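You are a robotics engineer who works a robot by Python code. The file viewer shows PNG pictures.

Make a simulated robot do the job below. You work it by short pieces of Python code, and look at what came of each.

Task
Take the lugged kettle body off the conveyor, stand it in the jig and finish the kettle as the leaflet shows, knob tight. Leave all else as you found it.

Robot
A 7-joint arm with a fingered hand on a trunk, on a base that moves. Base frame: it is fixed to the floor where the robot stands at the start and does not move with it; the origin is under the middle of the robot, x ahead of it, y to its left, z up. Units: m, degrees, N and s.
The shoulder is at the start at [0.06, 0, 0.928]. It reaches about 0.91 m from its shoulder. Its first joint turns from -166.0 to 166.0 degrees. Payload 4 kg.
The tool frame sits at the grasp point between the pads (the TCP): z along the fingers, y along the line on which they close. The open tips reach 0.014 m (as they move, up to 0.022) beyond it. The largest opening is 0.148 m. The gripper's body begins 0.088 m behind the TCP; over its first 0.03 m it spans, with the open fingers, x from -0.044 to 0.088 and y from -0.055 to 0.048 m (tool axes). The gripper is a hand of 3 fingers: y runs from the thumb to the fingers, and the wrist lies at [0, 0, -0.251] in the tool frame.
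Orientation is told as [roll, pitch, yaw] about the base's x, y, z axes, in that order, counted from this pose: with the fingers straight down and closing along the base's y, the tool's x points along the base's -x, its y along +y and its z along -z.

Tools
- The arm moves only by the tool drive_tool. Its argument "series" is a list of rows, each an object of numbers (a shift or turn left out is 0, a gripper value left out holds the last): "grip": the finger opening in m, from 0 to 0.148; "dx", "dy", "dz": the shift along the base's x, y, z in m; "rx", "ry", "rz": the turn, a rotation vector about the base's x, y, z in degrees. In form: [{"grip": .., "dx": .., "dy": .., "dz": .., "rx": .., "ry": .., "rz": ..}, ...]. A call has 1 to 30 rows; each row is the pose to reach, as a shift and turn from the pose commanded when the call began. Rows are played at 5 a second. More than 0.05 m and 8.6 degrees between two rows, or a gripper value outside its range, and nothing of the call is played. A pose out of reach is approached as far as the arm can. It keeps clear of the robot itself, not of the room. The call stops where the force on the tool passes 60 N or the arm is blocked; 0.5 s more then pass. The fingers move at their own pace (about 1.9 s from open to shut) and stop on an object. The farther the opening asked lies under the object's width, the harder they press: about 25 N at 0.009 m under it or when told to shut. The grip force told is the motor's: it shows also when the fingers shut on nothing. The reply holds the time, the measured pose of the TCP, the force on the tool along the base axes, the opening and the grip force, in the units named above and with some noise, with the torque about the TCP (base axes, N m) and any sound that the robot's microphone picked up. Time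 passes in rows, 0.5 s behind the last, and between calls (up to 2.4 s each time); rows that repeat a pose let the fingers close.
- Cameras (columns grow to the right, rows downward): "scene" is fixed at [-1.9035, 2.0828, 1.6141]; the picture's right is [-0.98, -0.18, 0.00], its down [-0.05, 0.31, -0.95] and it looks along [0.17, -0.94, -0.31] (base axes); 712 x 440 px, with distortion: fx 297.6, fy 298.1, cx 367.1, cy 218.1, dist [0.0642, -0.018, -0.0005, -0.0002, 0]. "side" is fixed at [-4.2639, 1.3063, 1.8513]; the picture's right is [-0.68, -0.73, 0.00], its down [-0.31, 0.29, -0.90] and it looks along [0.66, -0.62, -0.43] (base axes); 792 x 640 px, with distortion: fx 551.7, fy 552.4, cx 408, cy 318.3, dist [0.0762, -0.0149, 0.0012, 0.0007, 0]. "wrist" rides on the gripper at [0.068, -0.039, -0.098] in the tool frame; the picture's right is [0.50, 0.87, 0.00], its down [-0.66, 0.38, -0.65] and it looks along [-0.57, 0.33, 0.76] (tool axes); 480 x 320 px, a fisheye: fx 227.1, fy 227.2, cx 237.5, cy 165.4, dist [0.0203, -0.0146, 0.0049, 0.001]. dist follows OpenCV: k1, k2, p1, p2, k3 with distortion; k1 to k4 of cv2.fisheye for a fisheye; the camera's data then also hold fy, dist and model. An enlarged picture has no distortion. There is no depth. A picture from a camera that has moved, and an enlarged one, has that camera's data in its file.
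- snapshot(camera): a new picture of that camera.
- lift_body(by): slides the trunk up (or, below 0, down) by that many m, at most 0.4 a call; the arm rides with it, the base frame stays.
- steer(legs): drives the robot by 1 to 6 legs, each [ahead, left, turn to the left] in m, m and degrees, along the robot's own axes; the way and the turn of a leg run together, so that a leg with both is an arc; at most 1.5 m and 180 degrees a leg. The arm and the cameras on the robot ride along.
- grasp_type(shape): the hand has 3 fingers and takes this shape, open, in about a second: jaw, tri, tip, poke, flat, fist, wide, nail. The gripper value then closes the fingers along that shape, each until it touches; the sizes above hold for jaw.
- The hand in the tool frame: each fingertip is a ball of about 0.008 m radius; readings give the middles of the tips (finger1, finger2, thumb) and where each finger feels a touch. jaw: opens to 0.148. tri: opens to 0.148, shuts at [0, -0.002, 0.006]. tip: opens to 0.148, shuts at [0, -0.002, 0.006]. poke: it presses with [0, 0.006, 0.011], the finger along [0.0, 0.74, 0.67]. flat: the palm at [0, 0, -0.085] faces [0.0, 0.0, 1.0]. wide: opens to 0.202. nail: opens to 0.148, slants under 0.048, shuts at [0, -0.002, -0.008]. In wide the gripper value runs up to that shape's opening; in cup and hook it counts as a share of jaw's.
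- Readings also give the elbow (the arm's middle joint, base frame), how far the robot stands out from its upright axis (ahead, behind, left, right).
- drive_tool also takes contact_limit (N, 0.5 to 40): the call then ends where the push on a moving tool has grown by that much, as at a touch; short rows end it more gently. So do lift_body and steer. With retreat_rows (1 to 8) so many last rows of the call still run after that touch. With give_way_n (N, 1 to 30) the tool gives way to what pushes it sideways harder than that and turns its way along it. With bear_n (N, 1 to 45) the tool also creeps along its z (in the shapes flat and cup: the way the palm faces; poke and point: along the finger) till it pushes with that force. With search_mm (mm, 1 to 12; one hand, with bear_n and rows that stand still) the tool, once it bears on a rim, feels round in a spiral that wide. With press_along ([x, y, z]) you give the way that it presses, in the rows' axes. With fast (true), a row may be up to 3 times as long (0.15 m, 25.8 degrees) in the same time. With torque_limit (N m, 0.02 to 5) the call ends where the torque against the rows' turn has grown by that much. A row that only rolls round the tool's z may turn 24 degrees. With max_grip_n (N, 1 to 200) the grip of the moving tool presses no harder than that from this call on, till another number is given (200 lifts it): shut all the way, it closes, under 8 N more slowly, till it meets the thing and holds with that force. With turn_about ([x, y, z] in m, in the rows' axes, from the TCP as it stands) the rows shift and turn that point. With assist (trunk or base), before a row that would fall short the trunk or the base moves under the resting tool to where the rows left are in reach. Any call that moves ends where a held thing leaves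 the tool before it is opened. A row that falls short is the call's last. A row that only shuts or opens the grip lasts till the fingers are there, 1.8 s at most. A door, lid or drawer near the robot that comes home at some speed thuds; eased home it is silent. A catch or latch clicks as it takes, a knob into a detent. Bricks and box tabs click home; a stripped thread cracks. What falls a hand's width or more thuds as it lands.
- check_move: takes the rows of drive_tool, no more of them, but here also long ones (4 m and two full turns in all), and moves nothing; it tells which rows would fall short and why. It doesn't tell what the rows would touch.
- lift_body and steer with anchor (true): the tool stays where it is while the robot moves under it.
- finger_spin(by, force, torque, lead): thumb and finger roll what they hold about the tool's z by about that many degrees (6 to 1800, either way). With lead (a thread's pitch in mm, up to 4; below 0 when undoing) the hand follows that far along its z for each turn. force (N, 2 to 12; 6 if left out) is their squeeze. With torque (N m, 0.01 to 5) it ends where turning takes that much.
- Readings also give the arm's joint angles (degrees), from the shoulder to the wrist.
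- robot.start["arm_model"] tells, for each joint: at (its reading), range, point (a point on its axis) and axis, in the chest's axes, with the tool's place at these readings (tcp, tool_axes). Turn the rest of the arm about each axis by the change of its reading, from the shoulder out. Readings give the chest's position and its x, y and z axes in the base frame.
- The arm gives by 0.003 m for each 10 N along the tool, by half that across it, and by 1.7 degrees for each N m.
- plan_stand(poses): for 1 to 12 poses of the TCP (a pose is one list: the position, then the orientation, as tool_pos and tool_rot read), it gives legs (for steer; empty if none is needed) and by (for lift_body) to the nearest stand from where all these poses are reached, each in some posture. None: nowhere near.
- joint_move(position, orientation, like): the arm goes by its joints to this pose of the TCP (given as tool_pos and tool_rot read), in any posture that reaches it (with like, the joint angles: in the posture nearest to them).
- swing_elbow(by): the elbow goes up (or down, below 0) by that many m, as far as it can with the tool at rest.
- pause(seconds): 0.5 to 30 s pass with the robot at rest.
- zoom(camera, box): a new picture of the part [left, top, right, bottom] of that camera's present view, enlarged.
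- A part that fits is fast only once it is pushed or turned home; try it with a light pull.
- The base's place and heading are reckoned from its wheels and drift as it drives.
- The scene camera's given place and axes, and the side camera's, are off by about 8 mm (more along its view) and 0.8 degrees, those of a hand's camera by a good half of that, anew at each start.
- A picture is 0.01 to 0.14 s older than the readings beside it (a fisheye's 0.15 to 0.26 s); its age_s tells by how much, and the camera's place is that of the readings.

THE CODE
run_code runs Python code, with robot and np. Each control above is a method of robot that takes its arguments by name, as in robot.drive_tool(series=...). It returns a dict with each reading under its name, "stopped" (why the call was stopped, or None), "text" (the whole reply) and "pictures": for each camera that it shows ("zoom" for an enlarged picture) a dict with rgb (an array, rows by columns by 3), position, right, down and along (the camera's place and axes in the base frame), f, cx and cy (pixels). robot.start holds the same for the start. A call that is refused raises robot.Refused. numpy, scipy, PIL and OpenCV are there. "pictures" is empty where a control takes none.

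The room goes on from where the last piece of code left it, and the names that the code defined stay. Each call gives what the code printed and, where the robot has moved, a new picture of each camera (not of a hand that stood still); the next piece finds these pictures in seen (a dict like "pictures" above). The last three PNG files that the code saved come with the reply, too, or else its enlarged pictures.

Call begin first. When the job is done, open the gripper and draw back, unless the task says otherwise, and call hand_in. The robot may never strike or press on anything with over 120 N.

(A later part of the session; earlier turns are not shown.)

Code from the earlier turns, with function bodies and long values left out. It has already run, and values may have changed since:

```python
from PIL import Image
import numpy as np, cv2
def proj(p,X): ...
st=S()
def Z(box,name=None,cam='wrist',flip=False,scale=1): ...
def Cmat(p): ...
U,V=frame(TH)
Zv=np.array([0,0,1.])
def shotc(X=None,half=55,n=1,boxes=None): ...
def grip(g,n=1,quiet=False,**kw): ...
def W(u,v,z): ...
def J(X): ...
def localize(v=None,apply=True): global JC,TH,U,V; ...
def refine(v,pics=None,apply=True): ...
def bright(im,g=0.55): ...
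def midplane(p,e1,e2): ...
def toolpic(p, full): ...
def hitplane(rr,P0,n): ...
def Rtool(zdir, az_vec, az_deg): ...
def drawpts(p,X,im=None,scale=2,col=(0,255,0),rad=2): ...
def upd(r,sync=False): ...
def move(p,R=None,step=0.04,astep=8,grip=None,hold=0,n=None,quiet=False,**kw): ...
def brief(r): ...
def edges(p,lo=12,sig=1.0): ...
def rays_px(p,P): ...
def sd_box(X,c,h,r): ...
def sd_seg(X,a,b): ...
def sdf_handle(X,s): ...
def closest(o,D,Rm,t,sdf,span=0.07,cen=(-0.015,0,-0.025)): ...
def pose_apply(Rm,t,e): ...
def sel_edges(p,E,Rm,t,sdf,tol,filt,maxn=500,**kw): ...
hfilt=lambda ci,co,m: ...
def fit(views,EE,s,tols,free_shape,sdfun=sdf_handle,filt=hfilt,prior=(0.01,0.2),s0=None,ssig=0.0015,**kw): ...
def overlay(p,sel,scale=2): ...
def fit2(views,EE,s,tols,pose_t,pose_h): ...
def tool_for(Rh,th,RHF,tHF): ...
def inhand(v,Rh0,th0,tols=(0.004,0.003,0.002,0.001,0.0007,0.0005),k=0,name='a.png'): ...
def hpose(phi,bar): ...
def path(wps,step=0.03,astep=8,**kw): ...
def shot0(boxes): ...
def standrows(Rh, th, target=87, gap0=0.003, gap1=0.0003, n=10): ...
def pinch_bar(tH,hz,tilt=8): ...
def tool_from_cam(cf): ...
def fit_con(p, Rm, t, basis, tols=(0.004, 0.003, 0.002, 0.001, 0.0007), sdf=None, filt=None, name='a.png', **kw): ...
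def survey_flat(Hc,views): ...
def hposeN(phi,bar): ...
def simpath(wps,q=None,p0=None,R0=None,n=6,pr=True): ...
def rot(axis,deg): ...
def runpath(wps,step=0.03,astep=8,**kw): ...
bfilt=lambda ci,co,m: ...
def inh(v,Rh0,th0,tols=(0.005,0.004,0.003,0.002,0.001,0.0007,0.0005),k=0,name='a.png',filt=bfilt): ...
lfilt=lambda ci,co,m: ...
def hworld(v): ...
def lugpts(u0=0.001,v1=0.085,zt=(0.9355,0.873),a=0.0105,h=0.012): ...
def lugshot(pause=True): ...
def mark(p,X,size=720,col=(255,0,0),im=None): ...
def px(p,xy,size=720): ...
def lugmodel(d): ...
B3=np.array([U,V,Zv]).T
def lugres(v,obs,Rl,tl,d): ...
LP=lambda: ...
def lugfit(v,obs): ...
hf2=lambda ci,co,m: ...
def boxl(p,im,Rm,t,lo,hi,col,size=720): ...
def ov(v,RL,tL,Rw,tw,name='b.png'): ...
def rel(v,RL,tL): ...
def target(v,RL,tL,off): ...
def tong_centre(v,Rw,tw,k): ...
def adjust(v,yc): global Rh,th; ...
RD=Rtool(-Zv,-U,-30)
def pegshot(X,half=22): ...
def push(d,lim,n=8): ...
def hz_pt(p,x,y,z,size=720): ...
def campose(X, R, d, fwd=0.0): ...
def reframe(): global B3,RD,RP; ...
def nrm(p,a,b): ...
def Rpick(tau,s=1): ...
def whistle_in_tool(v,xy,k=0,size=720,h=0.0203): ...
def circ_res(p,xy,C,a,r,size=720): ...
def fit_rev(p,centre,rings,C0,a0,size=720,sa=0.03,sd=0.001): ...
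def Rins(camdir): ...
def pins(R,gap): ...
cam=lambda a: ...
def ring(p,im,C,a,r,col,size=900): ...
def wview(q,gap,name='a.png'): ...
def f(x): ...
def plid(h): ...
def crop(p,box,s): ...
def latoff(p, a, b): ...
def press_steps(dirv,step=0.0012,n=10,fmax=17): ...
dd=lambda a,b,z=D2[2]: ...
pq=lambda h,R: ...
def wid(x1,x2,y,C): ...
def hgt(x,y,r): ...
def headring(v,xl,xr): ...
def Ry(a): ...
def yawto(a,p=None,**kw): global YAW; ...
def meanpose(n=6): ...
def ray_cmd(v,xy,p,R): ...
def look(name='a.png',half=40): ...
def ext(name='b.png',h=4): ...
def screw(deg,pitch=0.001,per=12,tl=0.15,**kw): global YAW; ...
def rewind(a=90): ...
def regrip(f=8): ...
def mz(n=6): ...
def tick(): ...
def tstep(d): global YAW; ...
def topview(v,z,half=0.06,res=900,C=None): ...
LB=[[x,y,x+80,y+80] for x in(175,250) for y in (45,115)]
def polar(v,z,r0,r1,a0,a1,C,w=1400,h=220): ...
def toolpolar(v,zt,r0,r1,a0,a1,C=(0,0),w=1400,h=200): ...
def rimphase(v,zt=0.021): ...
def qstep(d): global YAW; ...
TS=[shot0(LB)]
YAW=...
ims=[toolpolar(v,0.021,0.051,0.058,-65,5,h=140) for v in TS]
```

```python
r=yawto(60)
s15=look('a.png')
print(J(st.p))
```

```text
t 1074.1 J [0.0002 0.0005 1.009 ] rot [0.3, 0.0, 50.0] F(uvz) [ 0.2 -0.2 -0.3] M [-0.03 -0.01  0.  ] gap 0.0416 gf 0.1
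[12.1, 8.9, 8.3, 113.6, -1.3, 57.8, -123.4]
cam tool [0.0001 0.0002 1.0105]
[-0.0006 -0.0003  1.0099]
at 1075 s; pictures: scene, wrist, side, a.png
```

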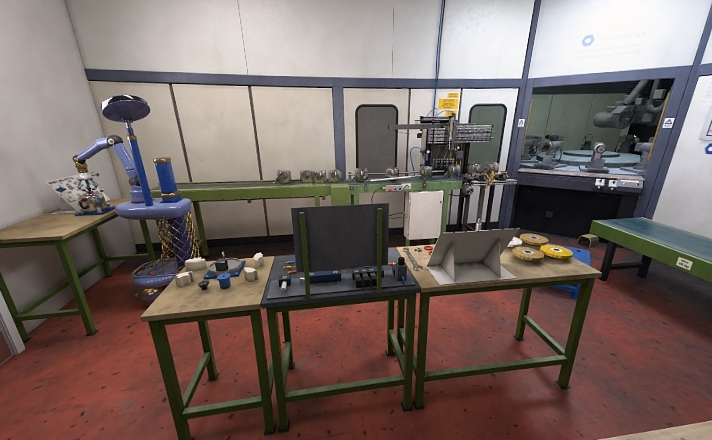

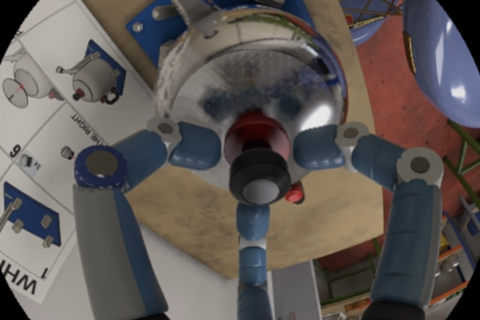

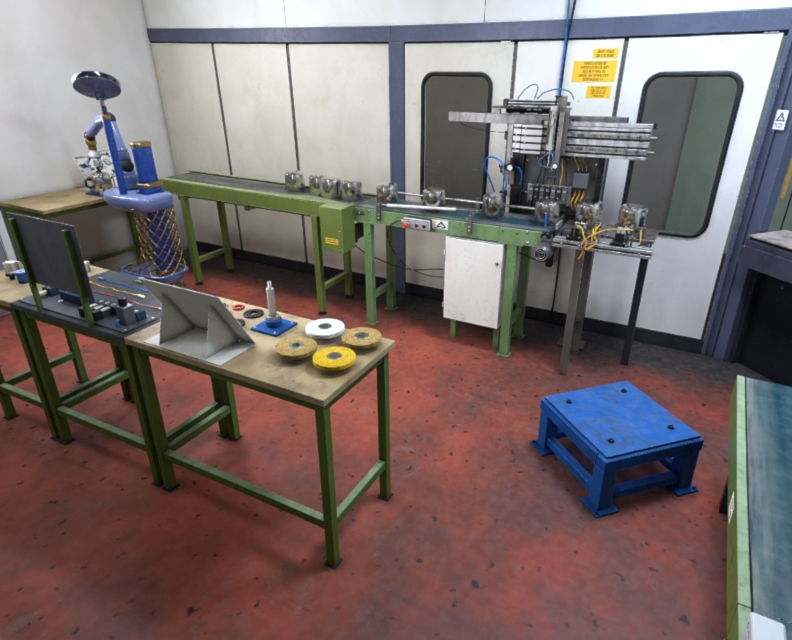

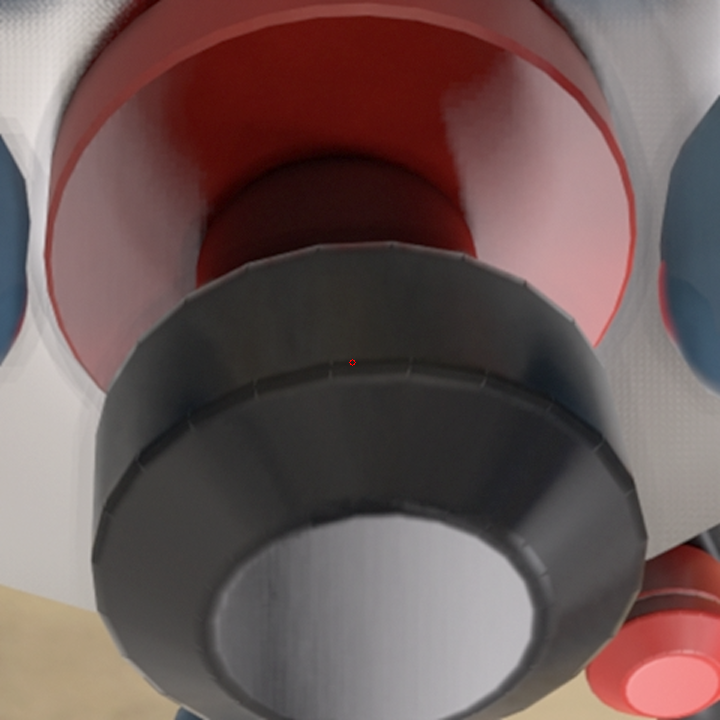

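```python
hr=headring(s15,(92,565),(646,545));print(hr)
corr=st.R@np.array([hr[0]-0.0004,hr[1]+0.0005,hr[2]+0.0125]);print(corr@B3)
r=move(st.p+corr,st.R,n=1,hold=2)
r=grip(0.0,n=3,max_grip_n=12,quiet=True);r=grip(0.0,n=3,max_grip_n=24,quiet=True);r=upd(robot.pause(seconds=1));brief(r)
r=press_steps(-Zv,0.0008,5,fmax=3.5)
TS=[shot0(LB)]
r=screw(36,pitch=0.0005,per=6,tl=0.45);print([l for l in r['text'].split('\n') if 'heard' in l]);print(mz(2));TS.append(shot0(LB))
ims=[toolpolar(v,0.021,0.051,0.058,-65,5,h=140) for v in TS]+[toolpolar(v,-0.013,0.0115,0.0175,-75,15,h=120) for v in TS]
Image.fromarray(np.vstack([bright(i,0.6) for i in ims])).save('a.png');ext()
```

```text
[ 0.0021  0.0014 -0.0162]
[-0.0025  0.0008  0.0037]
t 1075.2 J [-0.0022  0.0011  1.0141] rot [0.3, 0.0, 49.5] F(uvz) [-0.4 -0.  -0.1] M [ 0.01  0.04 -0.02] gap 0.0416 gf 0.1
t 1079.4 J [-0.002   0.0012  1.0136] rot [0.3, 0.1, 49.5] F(uvz) [-0.4 -0.2 -2.7] M [-0.02  0.02  0.  ] gap 0.0256 gf 24.1 ('touch', [[0.0122, 0.0072, -0.0094], [-0.0133, 0.007, -0.0085], [-0.0003, -0.0174, -0.0108]])
[-0.002   0.0012  1.0136] [-0.1  0.1  0.2] 23.6 0.0256 [] None
[-0.002   0.0012  1.0136] [-0.1 -0.1  0. ] 24.0 0.0256 [] None
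[-0.0041 -0.0006  1.0127] [ 0.3 -0.8  0. ] 24.3 0.0256 [] None
[-0.0041 -0.0007  1.0124] [-0.1 -0.5 -0. ] 23.9 0.0258 [] None
[-0.003   0.0021  1.0126] [-0.3 -1.8  1.9] 23.6 0.0262 [] None
t 1087.4 J [-0.0014  0.001   1.0129] rot [-0.1, -0.2, 14.3] F(uvz) [ 2.9 -1.1  3.3] M [0.01 0.03 0.42] gap 0.0258 gf 23.6 ('touch', [[0.013, 0.0061, -0.0102], [-0.0118, 0.0084, -0.0101], [-0.0006, -0.0171, -0.0098]])
done 36 YAW 24 j7 -88.1
[]
(array([-0.024,  0.008,  0.325]), array([2.8, 0.1, 2.9]), 24.0, 14.1)
(443, 712, 3) 4849.6
(639, 792, 3) 8812.4
at 1088 s; pictures: scene, wrist, side, a.png, b.png
```

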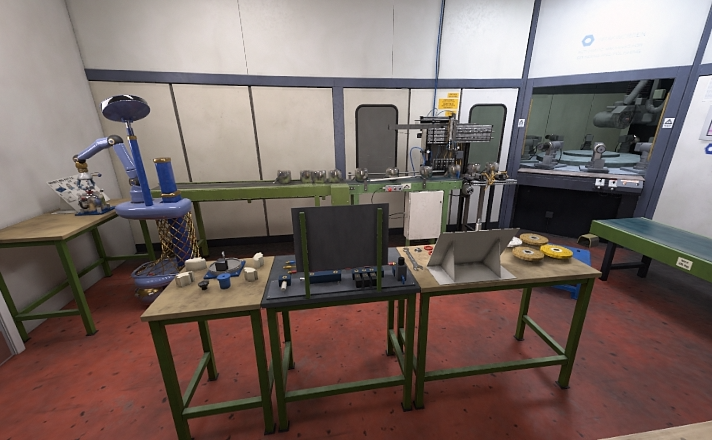

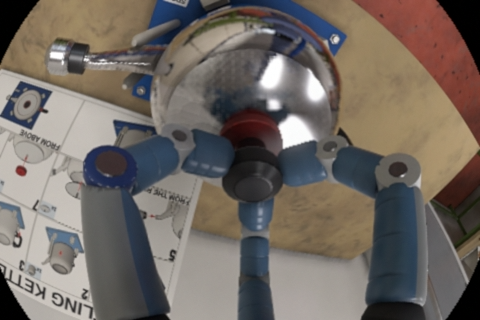

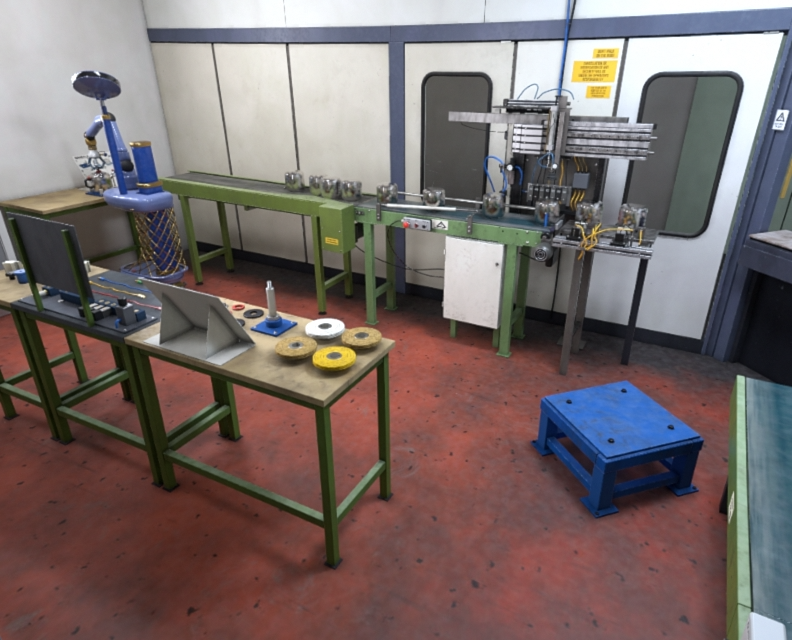

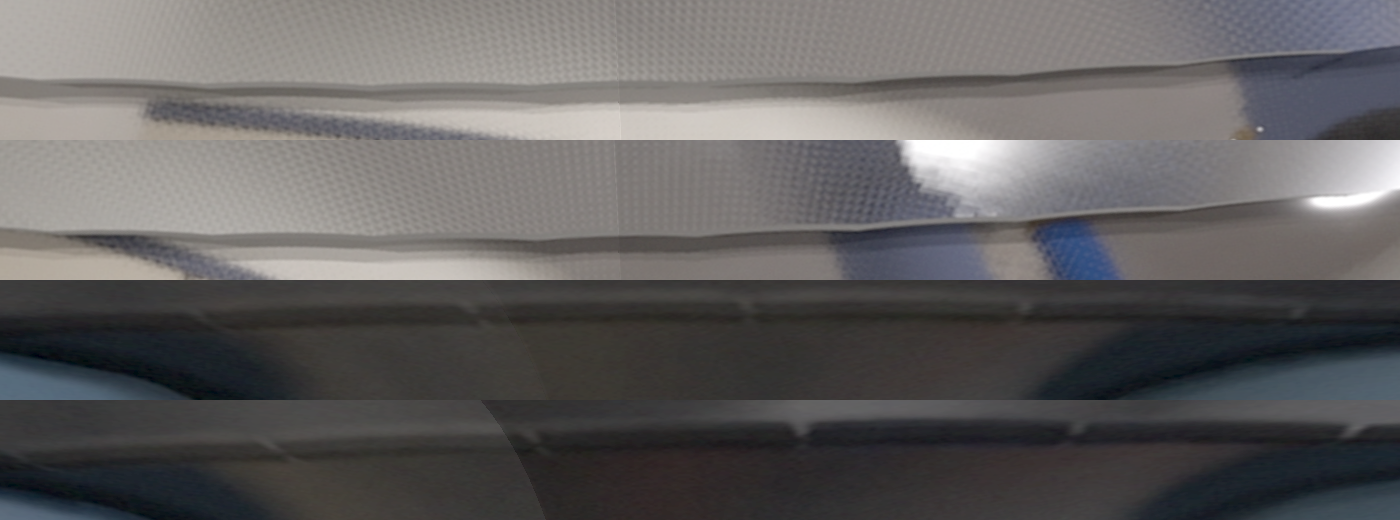

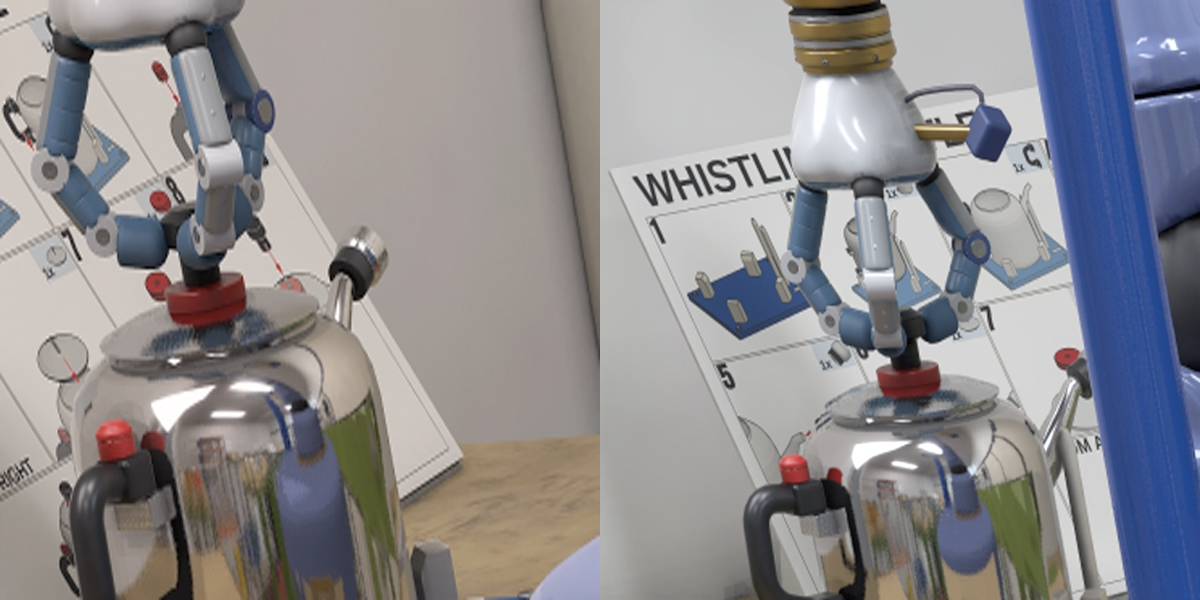

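```python
TS=[shot0(LB)]
for i in range(4):
    print(mz(4));TS.append(shot0(LB))
ims=[toolpolar(v,0.021,0.052,0.057,-65,5,h=110) for v in TS]+[toolpolar(v,-0.013,0.0115,0.0175,-75,15,h=90) for v in TS]
Image.fromarray(np.vstack([bright(i,0.6) for i in ims])).save('a.png')
```

```text
(array([-0.052,  0.018,  0.208]), array([2.9, 2. , 2.8]), 24.1, 13.8)
(array([-0.045,  0.021,  0.095]), array([2.3, 2.3, 3.1]), 23.9, 13.9)
(array([-0.04 ,  0.001,  0.03 ]), array([1.7, 2.5, 3.7]), 23.2, 13.8)
(array([-0.009,  0.011,  0.005]), array([1.3, 2.7, 4. ]), 24.3, 13.7)
at 1097 s; pictures: scene, wrist, side, a.png
```

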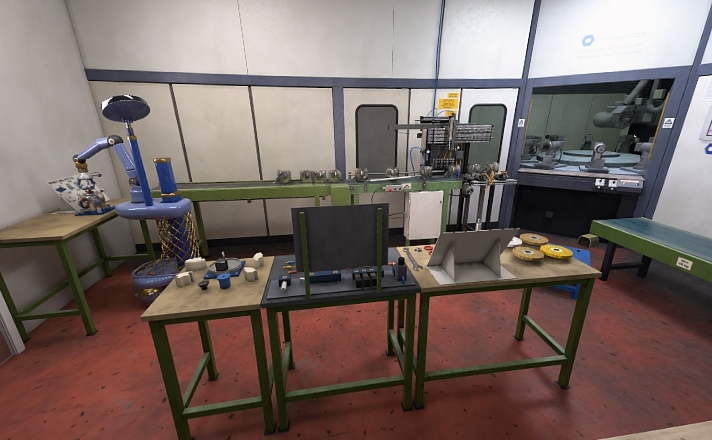

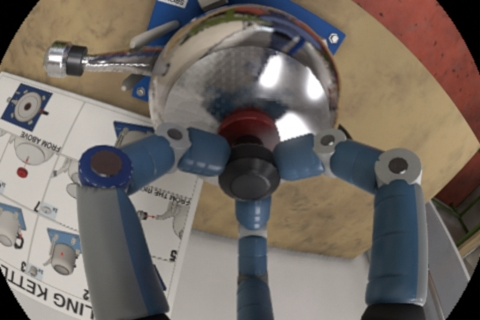

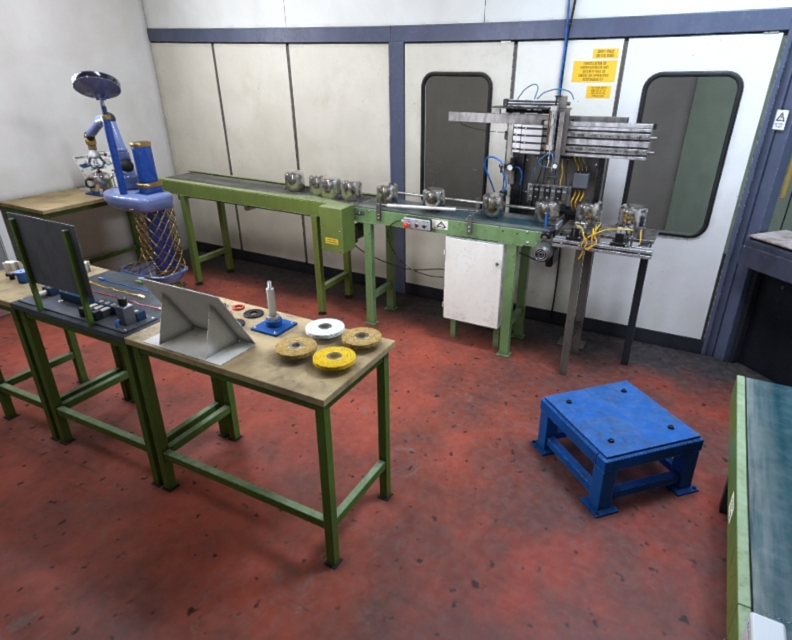

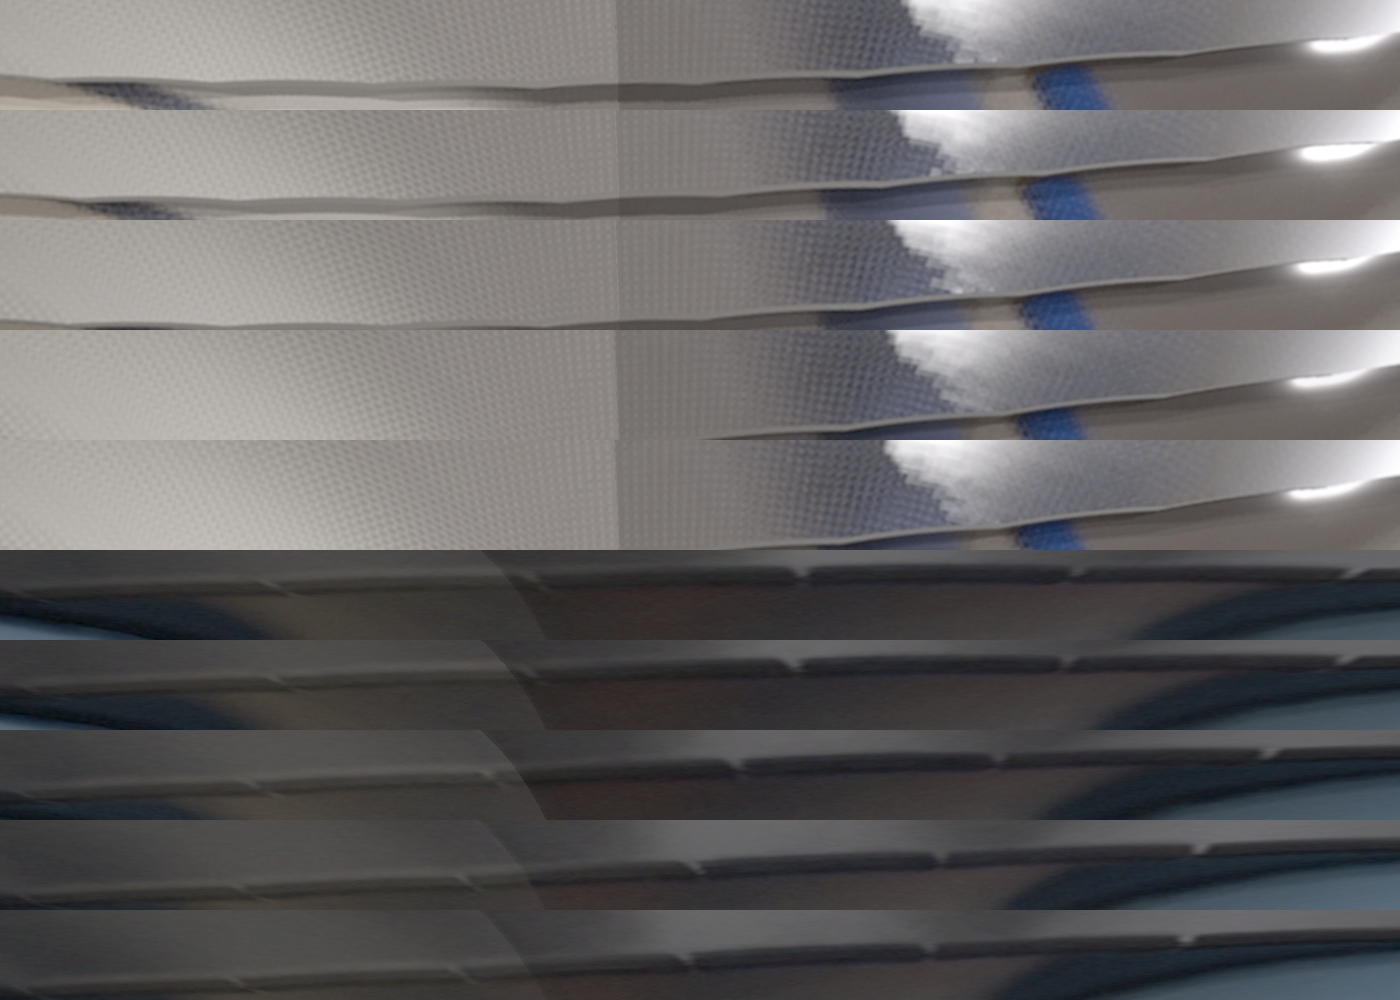

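```python
r=move(st.p+Zv*0.001,st.R,n=1,hold=1)
r=grip(0.044,n=3,quiet=True)
s16=look('a.png');ext()
```

```text
t 1097.3 J [-0.0005  0.0013  1.0121] rot [0.0, -0.1, 13.7] F(uvz) [-0.3  1.3  2. ] M [-0.03  0.    0.  ] gap 0.0259 gf 23.5 ('touch', [[0.0107, 0.0062, -0.0093], [-0.011, 0.0047, -0.0098], [-0.0005, -0.0184, -0.0095]])
cam tool [-0.0023  0.0005  1.0112]
(443, 712, 3) 4849.6
(639, 792, 3) 8812.4
at 1100 s; pictures: scene, wrist, side, a.png, b.png
```

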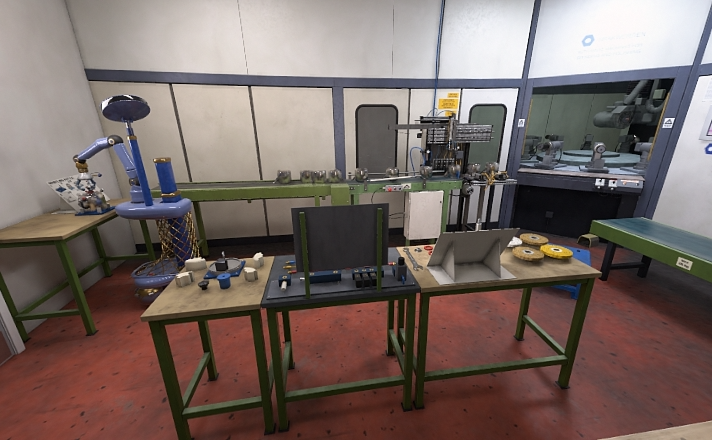

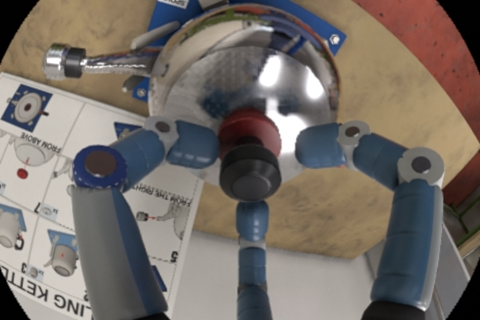

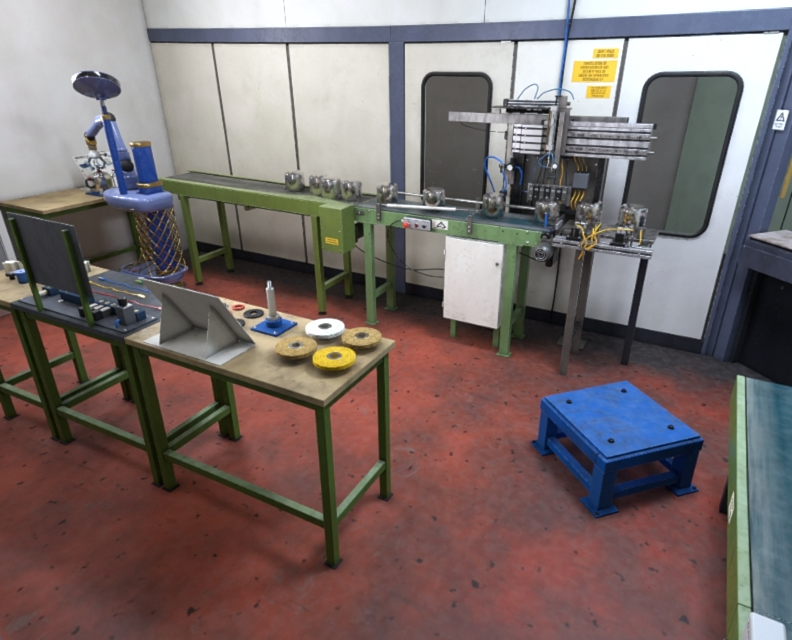

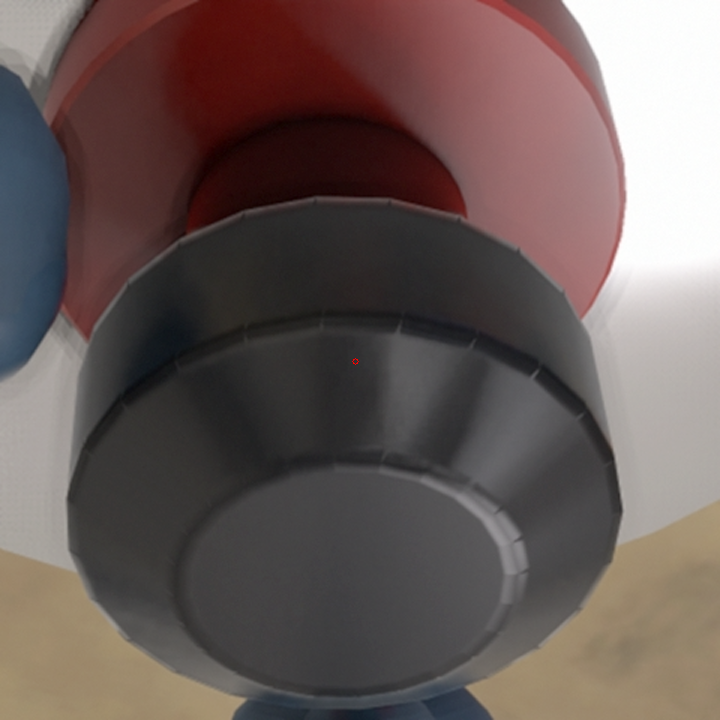

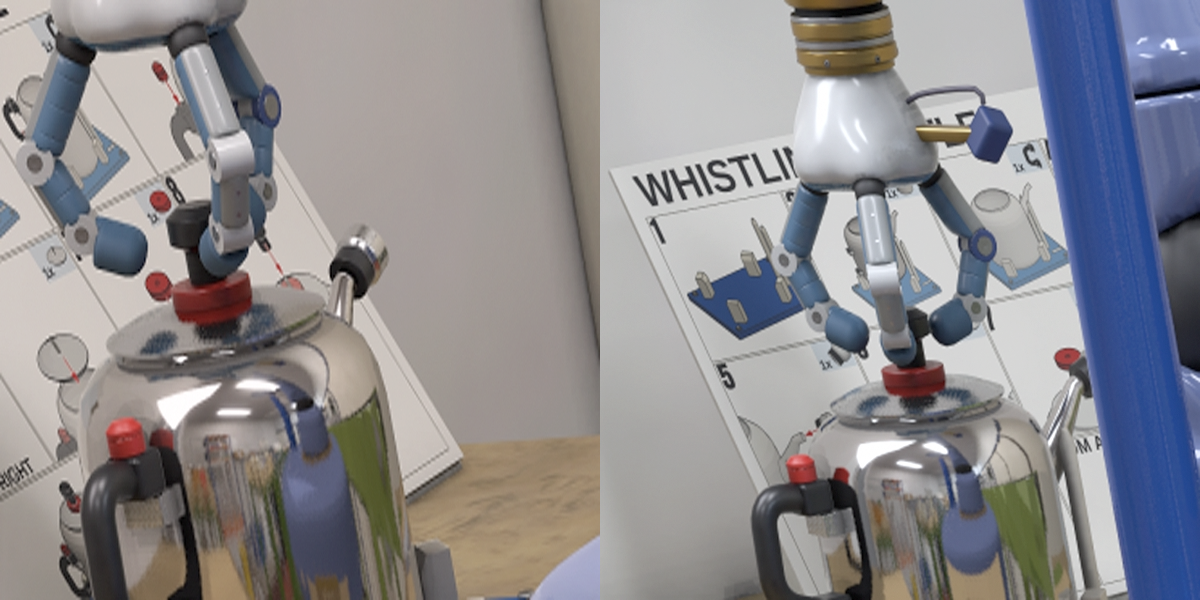

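```python
r=yawto(0)
s17=look('a.png')
```

```text
t 1100.9 J [-0.001   0.0002  1.0116] rot [0.1, -0.3, -10.6] F(uvz) [ 0.3 -0.7  0. ] M [0.01 0.03 0.04] gap 0.0429 gf 0.0
[7.3, 8.0, 3.3, 114.3, -0.7, 57.5, -63.5]
cam tool [-0.0003 -0.0001  1.011 ]
at 1101 s; pictures: scene, wrist, side, a.png
```

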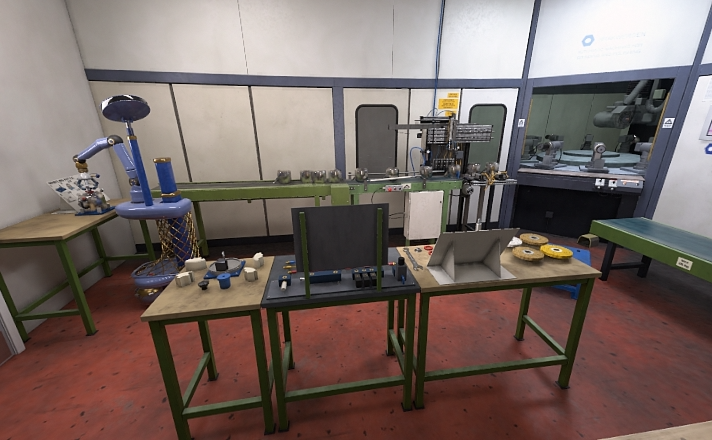

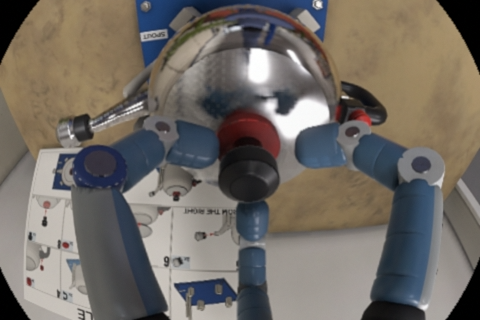

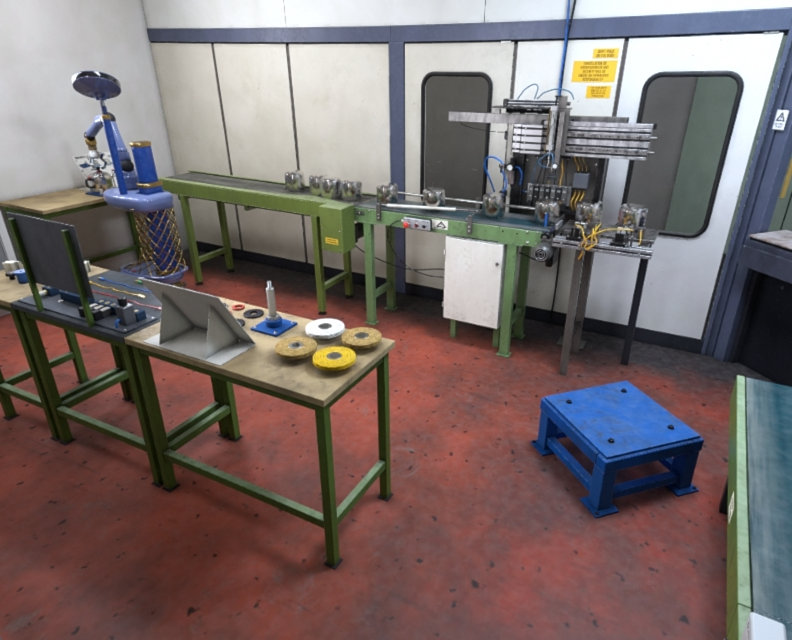

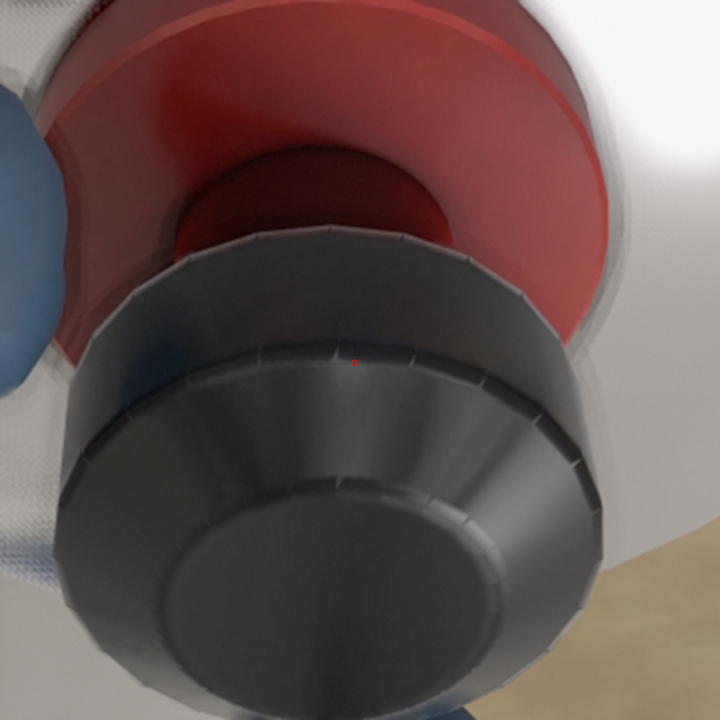

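```python
hr=headring(s17,(53,550),(603,540));print(hr)
corr=st.R@np.array([hr[0]-0.0004,hr[1]+0.0005,hr[2]+0.0128]);print(corr@B3)
r=move(st.p+corr+0.0007*U,st.R,n=1,hold=2);print(J(st.p))
r=grip(0.0,n=3,max_grip_n=12,quiet=True);r=grip(0.0,n=3,max_grip_n=24,quiet=True);r=upd(robot.pause(seconds=0.5));brief(r)
LB2=[[205,45,295,135],[210,130,300,220]]
TS=[shot0(LB2)];LOG=[]
for i in range(9):
    r=robot.drive_tool(series=[dict(rz=-4,dz=-0.0003)]);st.last=r;YAW-=4;st.R=Ry(YAW);st.p=st.p-Zv*0.0003
    TS.append(shot0(LB2));h=[l for l in r['text'].split('\n') if 'heard' in l]
    print(r['time'],YAW,r['tool_rot'][2],r['moment'][2],np.round(np.array(r['force'])@B3,1),r['grasp_force'],h)
    if h or r['moment'][2]>0.41: break
r=grip(0.044,n=2,quiet=True);TS.append(shot0(LB2))
ims=[toolpolar(v,0.021,0.051,0.058,-50,-10,h=90,w=700) for v in TS];im2=[cv2.resize(v['cz'][1]['rgb'],(720,720),interpolation=cv2.INTER_CUBIC)[135:225] for v in TS]
Image.fromarray(np.hstack([np.vstack([bright(i,0.7) for i in ims]),np.vstack([bright(i,0.5) for i in im2])])).save('a.png');ext()
```

```text
[-0.0004 -0.0033 -0.0148]
[-0.0007 -0.0028  0.002 ]
t 1102.1 J [-0.0014 -0.0019  1.0128] rot [0.0, -0.1, -10.3] F(uvz) [-0.   0.3  0.1] M [ 0.01 -0.01  0.  ] gap 0.0429 gf 0.0
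[-0.003  -0.0023  1.0126]
t 1104.9 J [-0.0019 -0.0021  1.0124] rot [0.0, -0.1, -10.3] F(uvz) [ 0.7  0.6 -0. ] M [ 0.    0.   -0.03] gap 0.0253 gf 16.8 ('touch', [[0.011, 0.0067, -0.0085], [-0.012, 0.0069, -0.0084], [-0.0004, -0.0174, -0.01]])
1105.6 -4 -14.2 0.09 [ 1.   0.4 -0.7] 24.6 []
1106.4 -8 -18.0 0.2 [2.5 0.1 0.8] 23.9 []
1107.0 -12 -22.0 0.36 [ 4.2 -1.7  0.4] 23.6 []
1107.6 -16 -26.3 0.24 [ 2.1 -0.7  0.4] 24.2 []
1108.1 -20 -29.8 0.36 [ 2.1 -0.2  1.3] 24.2 []
1108.7 -24 -33.7 0.4 [3.4 0.6 4. ] 23.5 []
1109.4 -28 -37.7 0.39 [3.1 2.1 4.8] 23.7 []
1110.0 -32 -41.7 0.41 [3.8 2.  2.8] 23.8 []
1110.7 -36 -45.6 0.4 [3.5 2.4 3.2] 23.8 []
(443, 712, 3) 4849.6
(639, 792, 3) 8812.4
at 1113 s; pictures: scene, wrist, side, a.png, b.png
```

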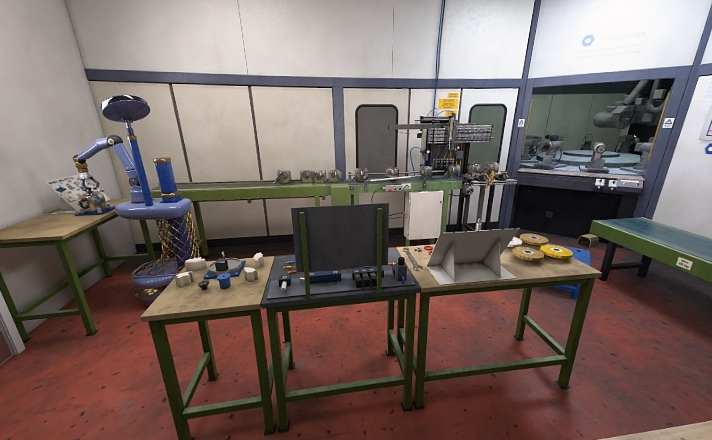

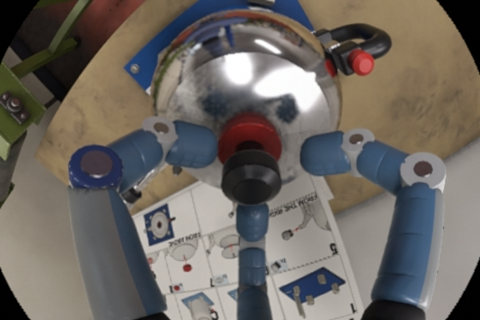

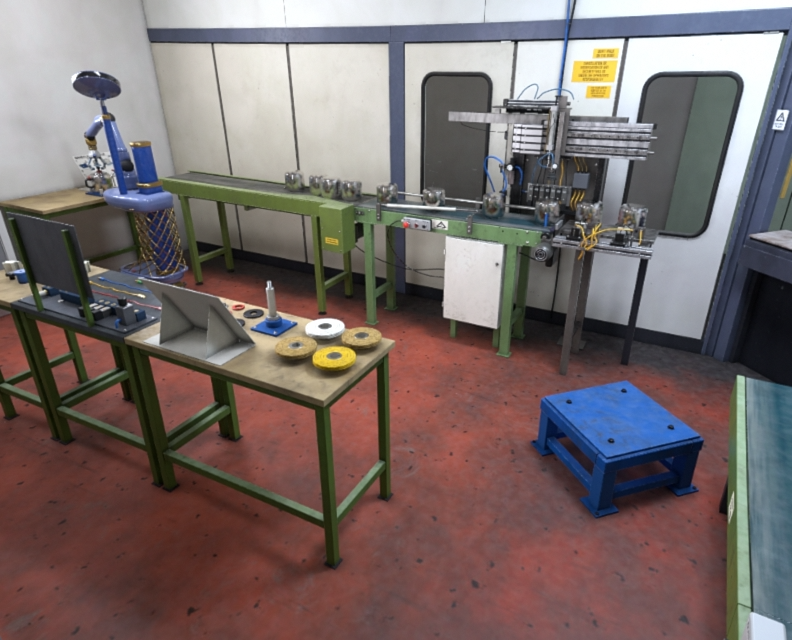

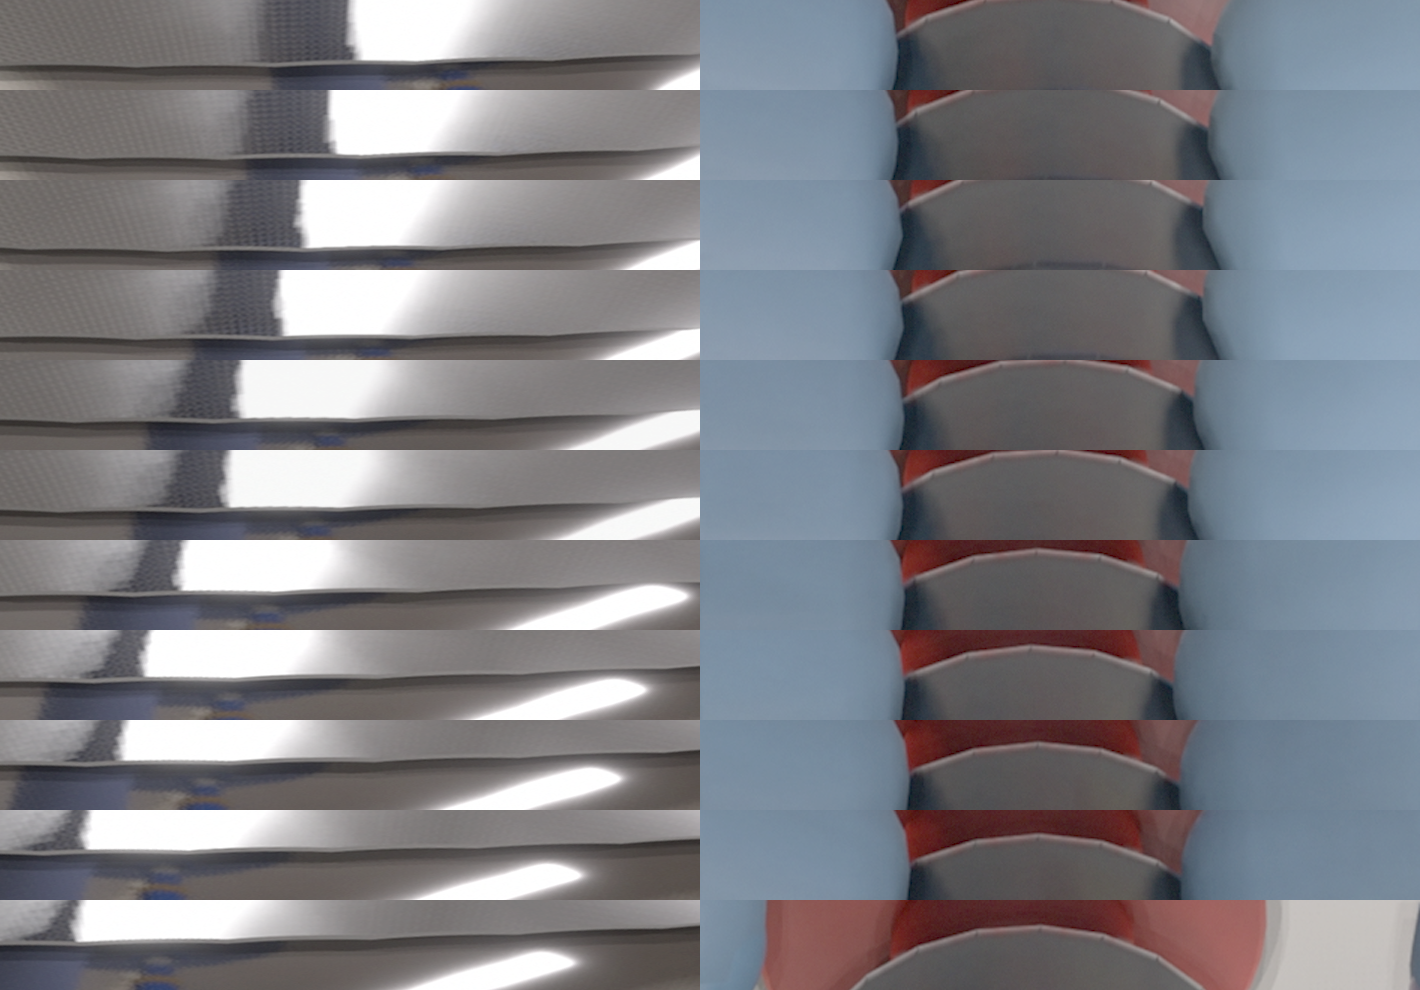

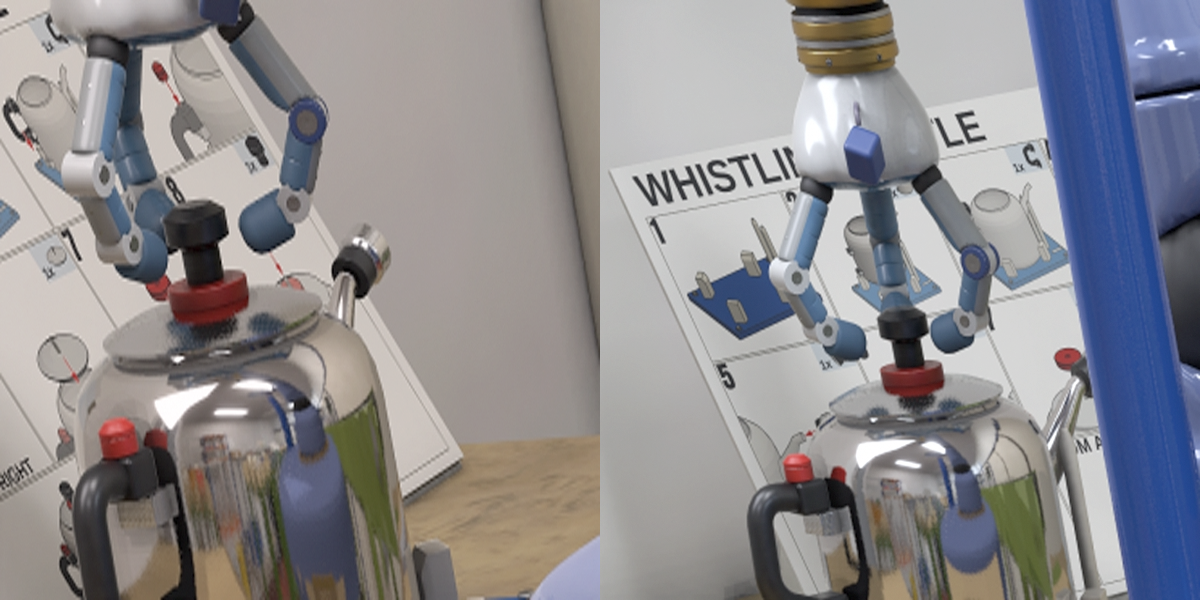

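```python
a0=shot0(LB2);st.last=robot.pause(seconds=20);a1=shot0(LB2)
Image.fromarray(np.hstack([cv2.resize(bright(v['cz'][1]['rgb'],0.55),(700,700),interpolation=cv2.INTER_CUBIC) for v in(a0,a1)])).save('a.png')
r=grip(0.06,n=2,quiet=True)
r=move(st.p+Zv*0.06,st.R,step=0.012)
r=yawto(0,W(0,0,1.12))
f1=shotc(boxes=[[150,20,350,220]])
Image.fromarray(cv2.resize(bright(f1['cz'][0]['rgb'],0.8),(900,900),interpolation=cv2.INTER_CUBIC)).save('b.png')
ims=[]
for cam,h in(('scene',22),('side',22)):
    c=proj(seen[cam],W(0,0,0.92))[0];p=Z([c[0]-h*1.5,c[1]-h,c[0]+h*1.5,c[1]+h],None,cam);ims.append(cv2.resize(bright(p['rgb'],0.8),(int(p['rgb'].shape[1]*600/p['rgb'].shape[0]),600),interpolation=cv2.INTER_CUBIC))
Image.fromarray(np.hstack(ims)).save('c.png')
```

```text
t 1135.6 J [-0.0012 -0.0039  1.0706] rot [0.4, -0.4, -46.4] F(uvz) [ 0.6 -0.5 -0.8] M [ 0.02 -0.03 -0.02] gap 0.0592 gf 0.0
Traceback (most recent call last):
  File "code209", line 5, in <module>
    r=yawto(0,W(0,0,1.12))
  File "code182", line 7, in yawto
    r=robot.drive_tool(series=rows,**kw);st.last=r;st.p=np.array(p);st.R=Ry(a);YAW=a;brief(r);print(r['joint angles']);return r
Refused: row 1 steps farther than a row can; nothing moved
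at 1136 s; pictures: scene, wrist, side, a.png
```

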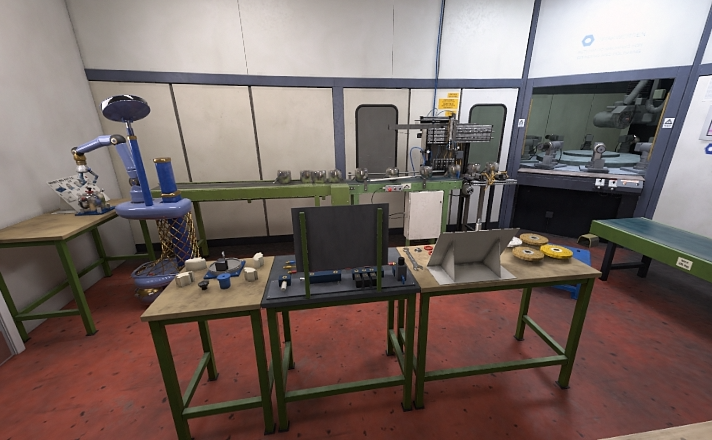

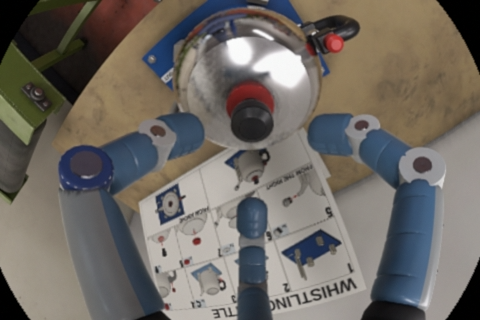

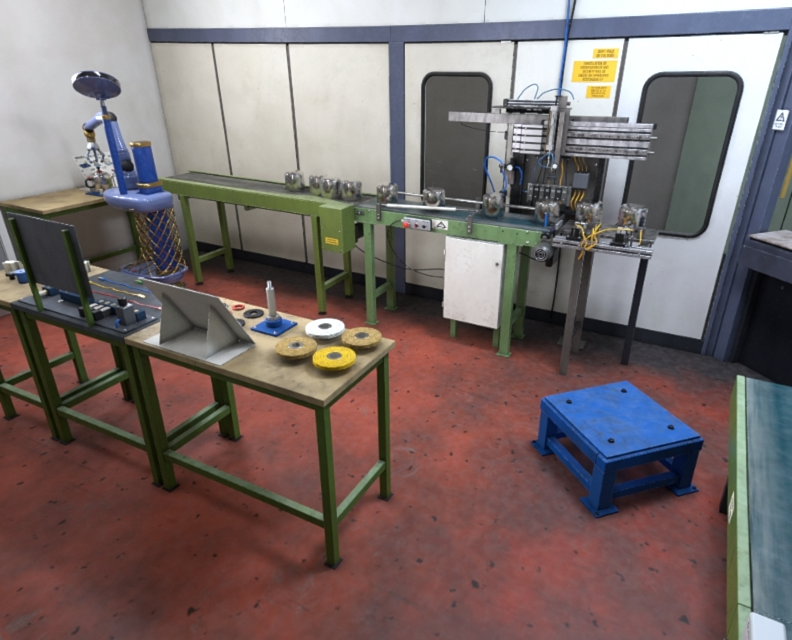

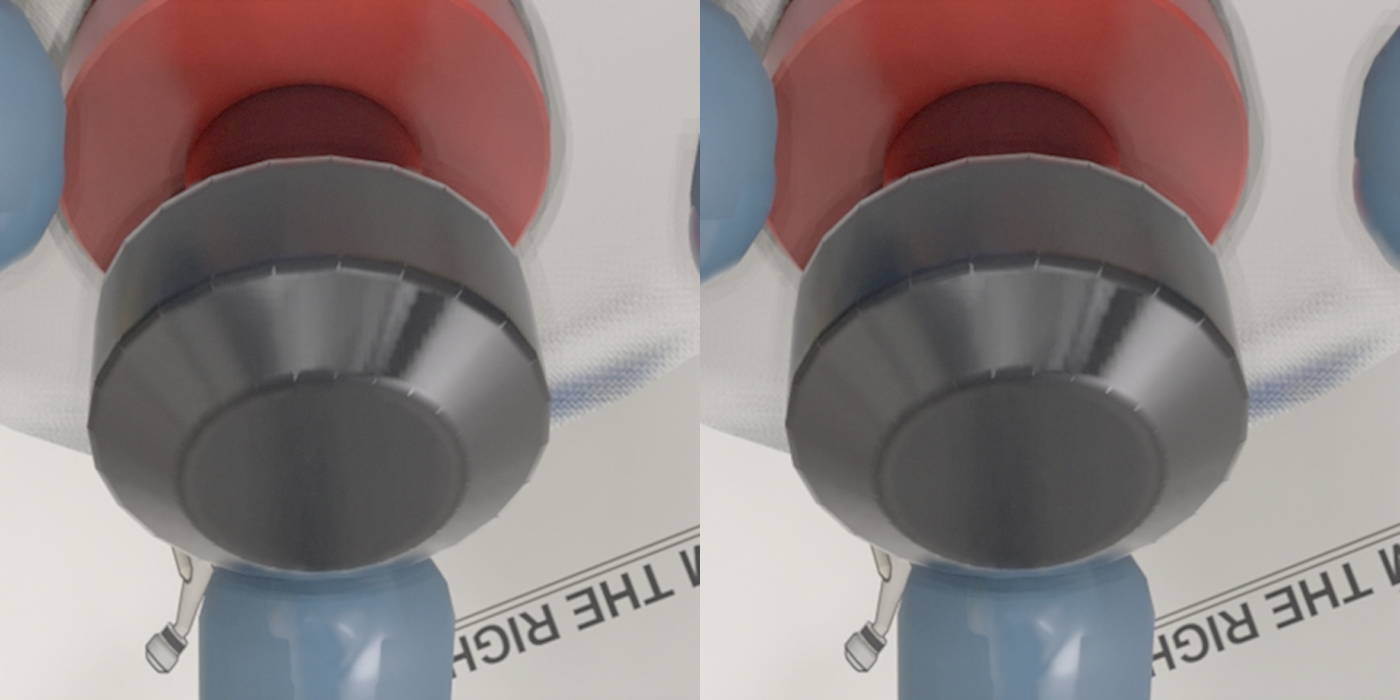

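```python
r=move(W(0,0,1.12),RD,step=0.03,astep=8,hold=1);YAW=0
r=grip(0.12,n=2,quiet=True)
f1=shotc(boxes=[[140,10,360,230]])
Image.fromarray(cv2.resize(bright(f1['cz'][0]['rgb'],0.8),(900,900),interpolation=cv2.INTER_CUBIC)).rotate(180).save('a.png')
c=proj(f1['cf'],W(0.16,-0.15,0.88))[0];print(c)
ims=[]
for cam,h in(('scene',22),('side',22)):
    c=proj(seen[cam],W(0,0,0.92))[0];p=Z([c[0]-h*1.5,c[1]-h,c[0]+h*1.5,c[1]+h],None,cam);ims.append(cv2.resize(bright(p['rgb'],0.8),(int(p['rgb'].shape[1]*600/p['rgb'].shape[0]),600),interpolation=cv2.INTER_CUBIC))
Image.fromarray(np.hstack(ims)).save('c.png')
```

```text
t 1137.2 J [ 0.0018 -0.      1.121 ] rot [0.2, -0.2, -10.4] F(uvz) [ 0.1  0.5 -0.2] M [ 0.02 -0.01  0.  ] gap 0.0592 gf 0.0
[162.8474 143.6884]
at 1139 s; pictures: scene, wrist, side, a.png, c.png
```

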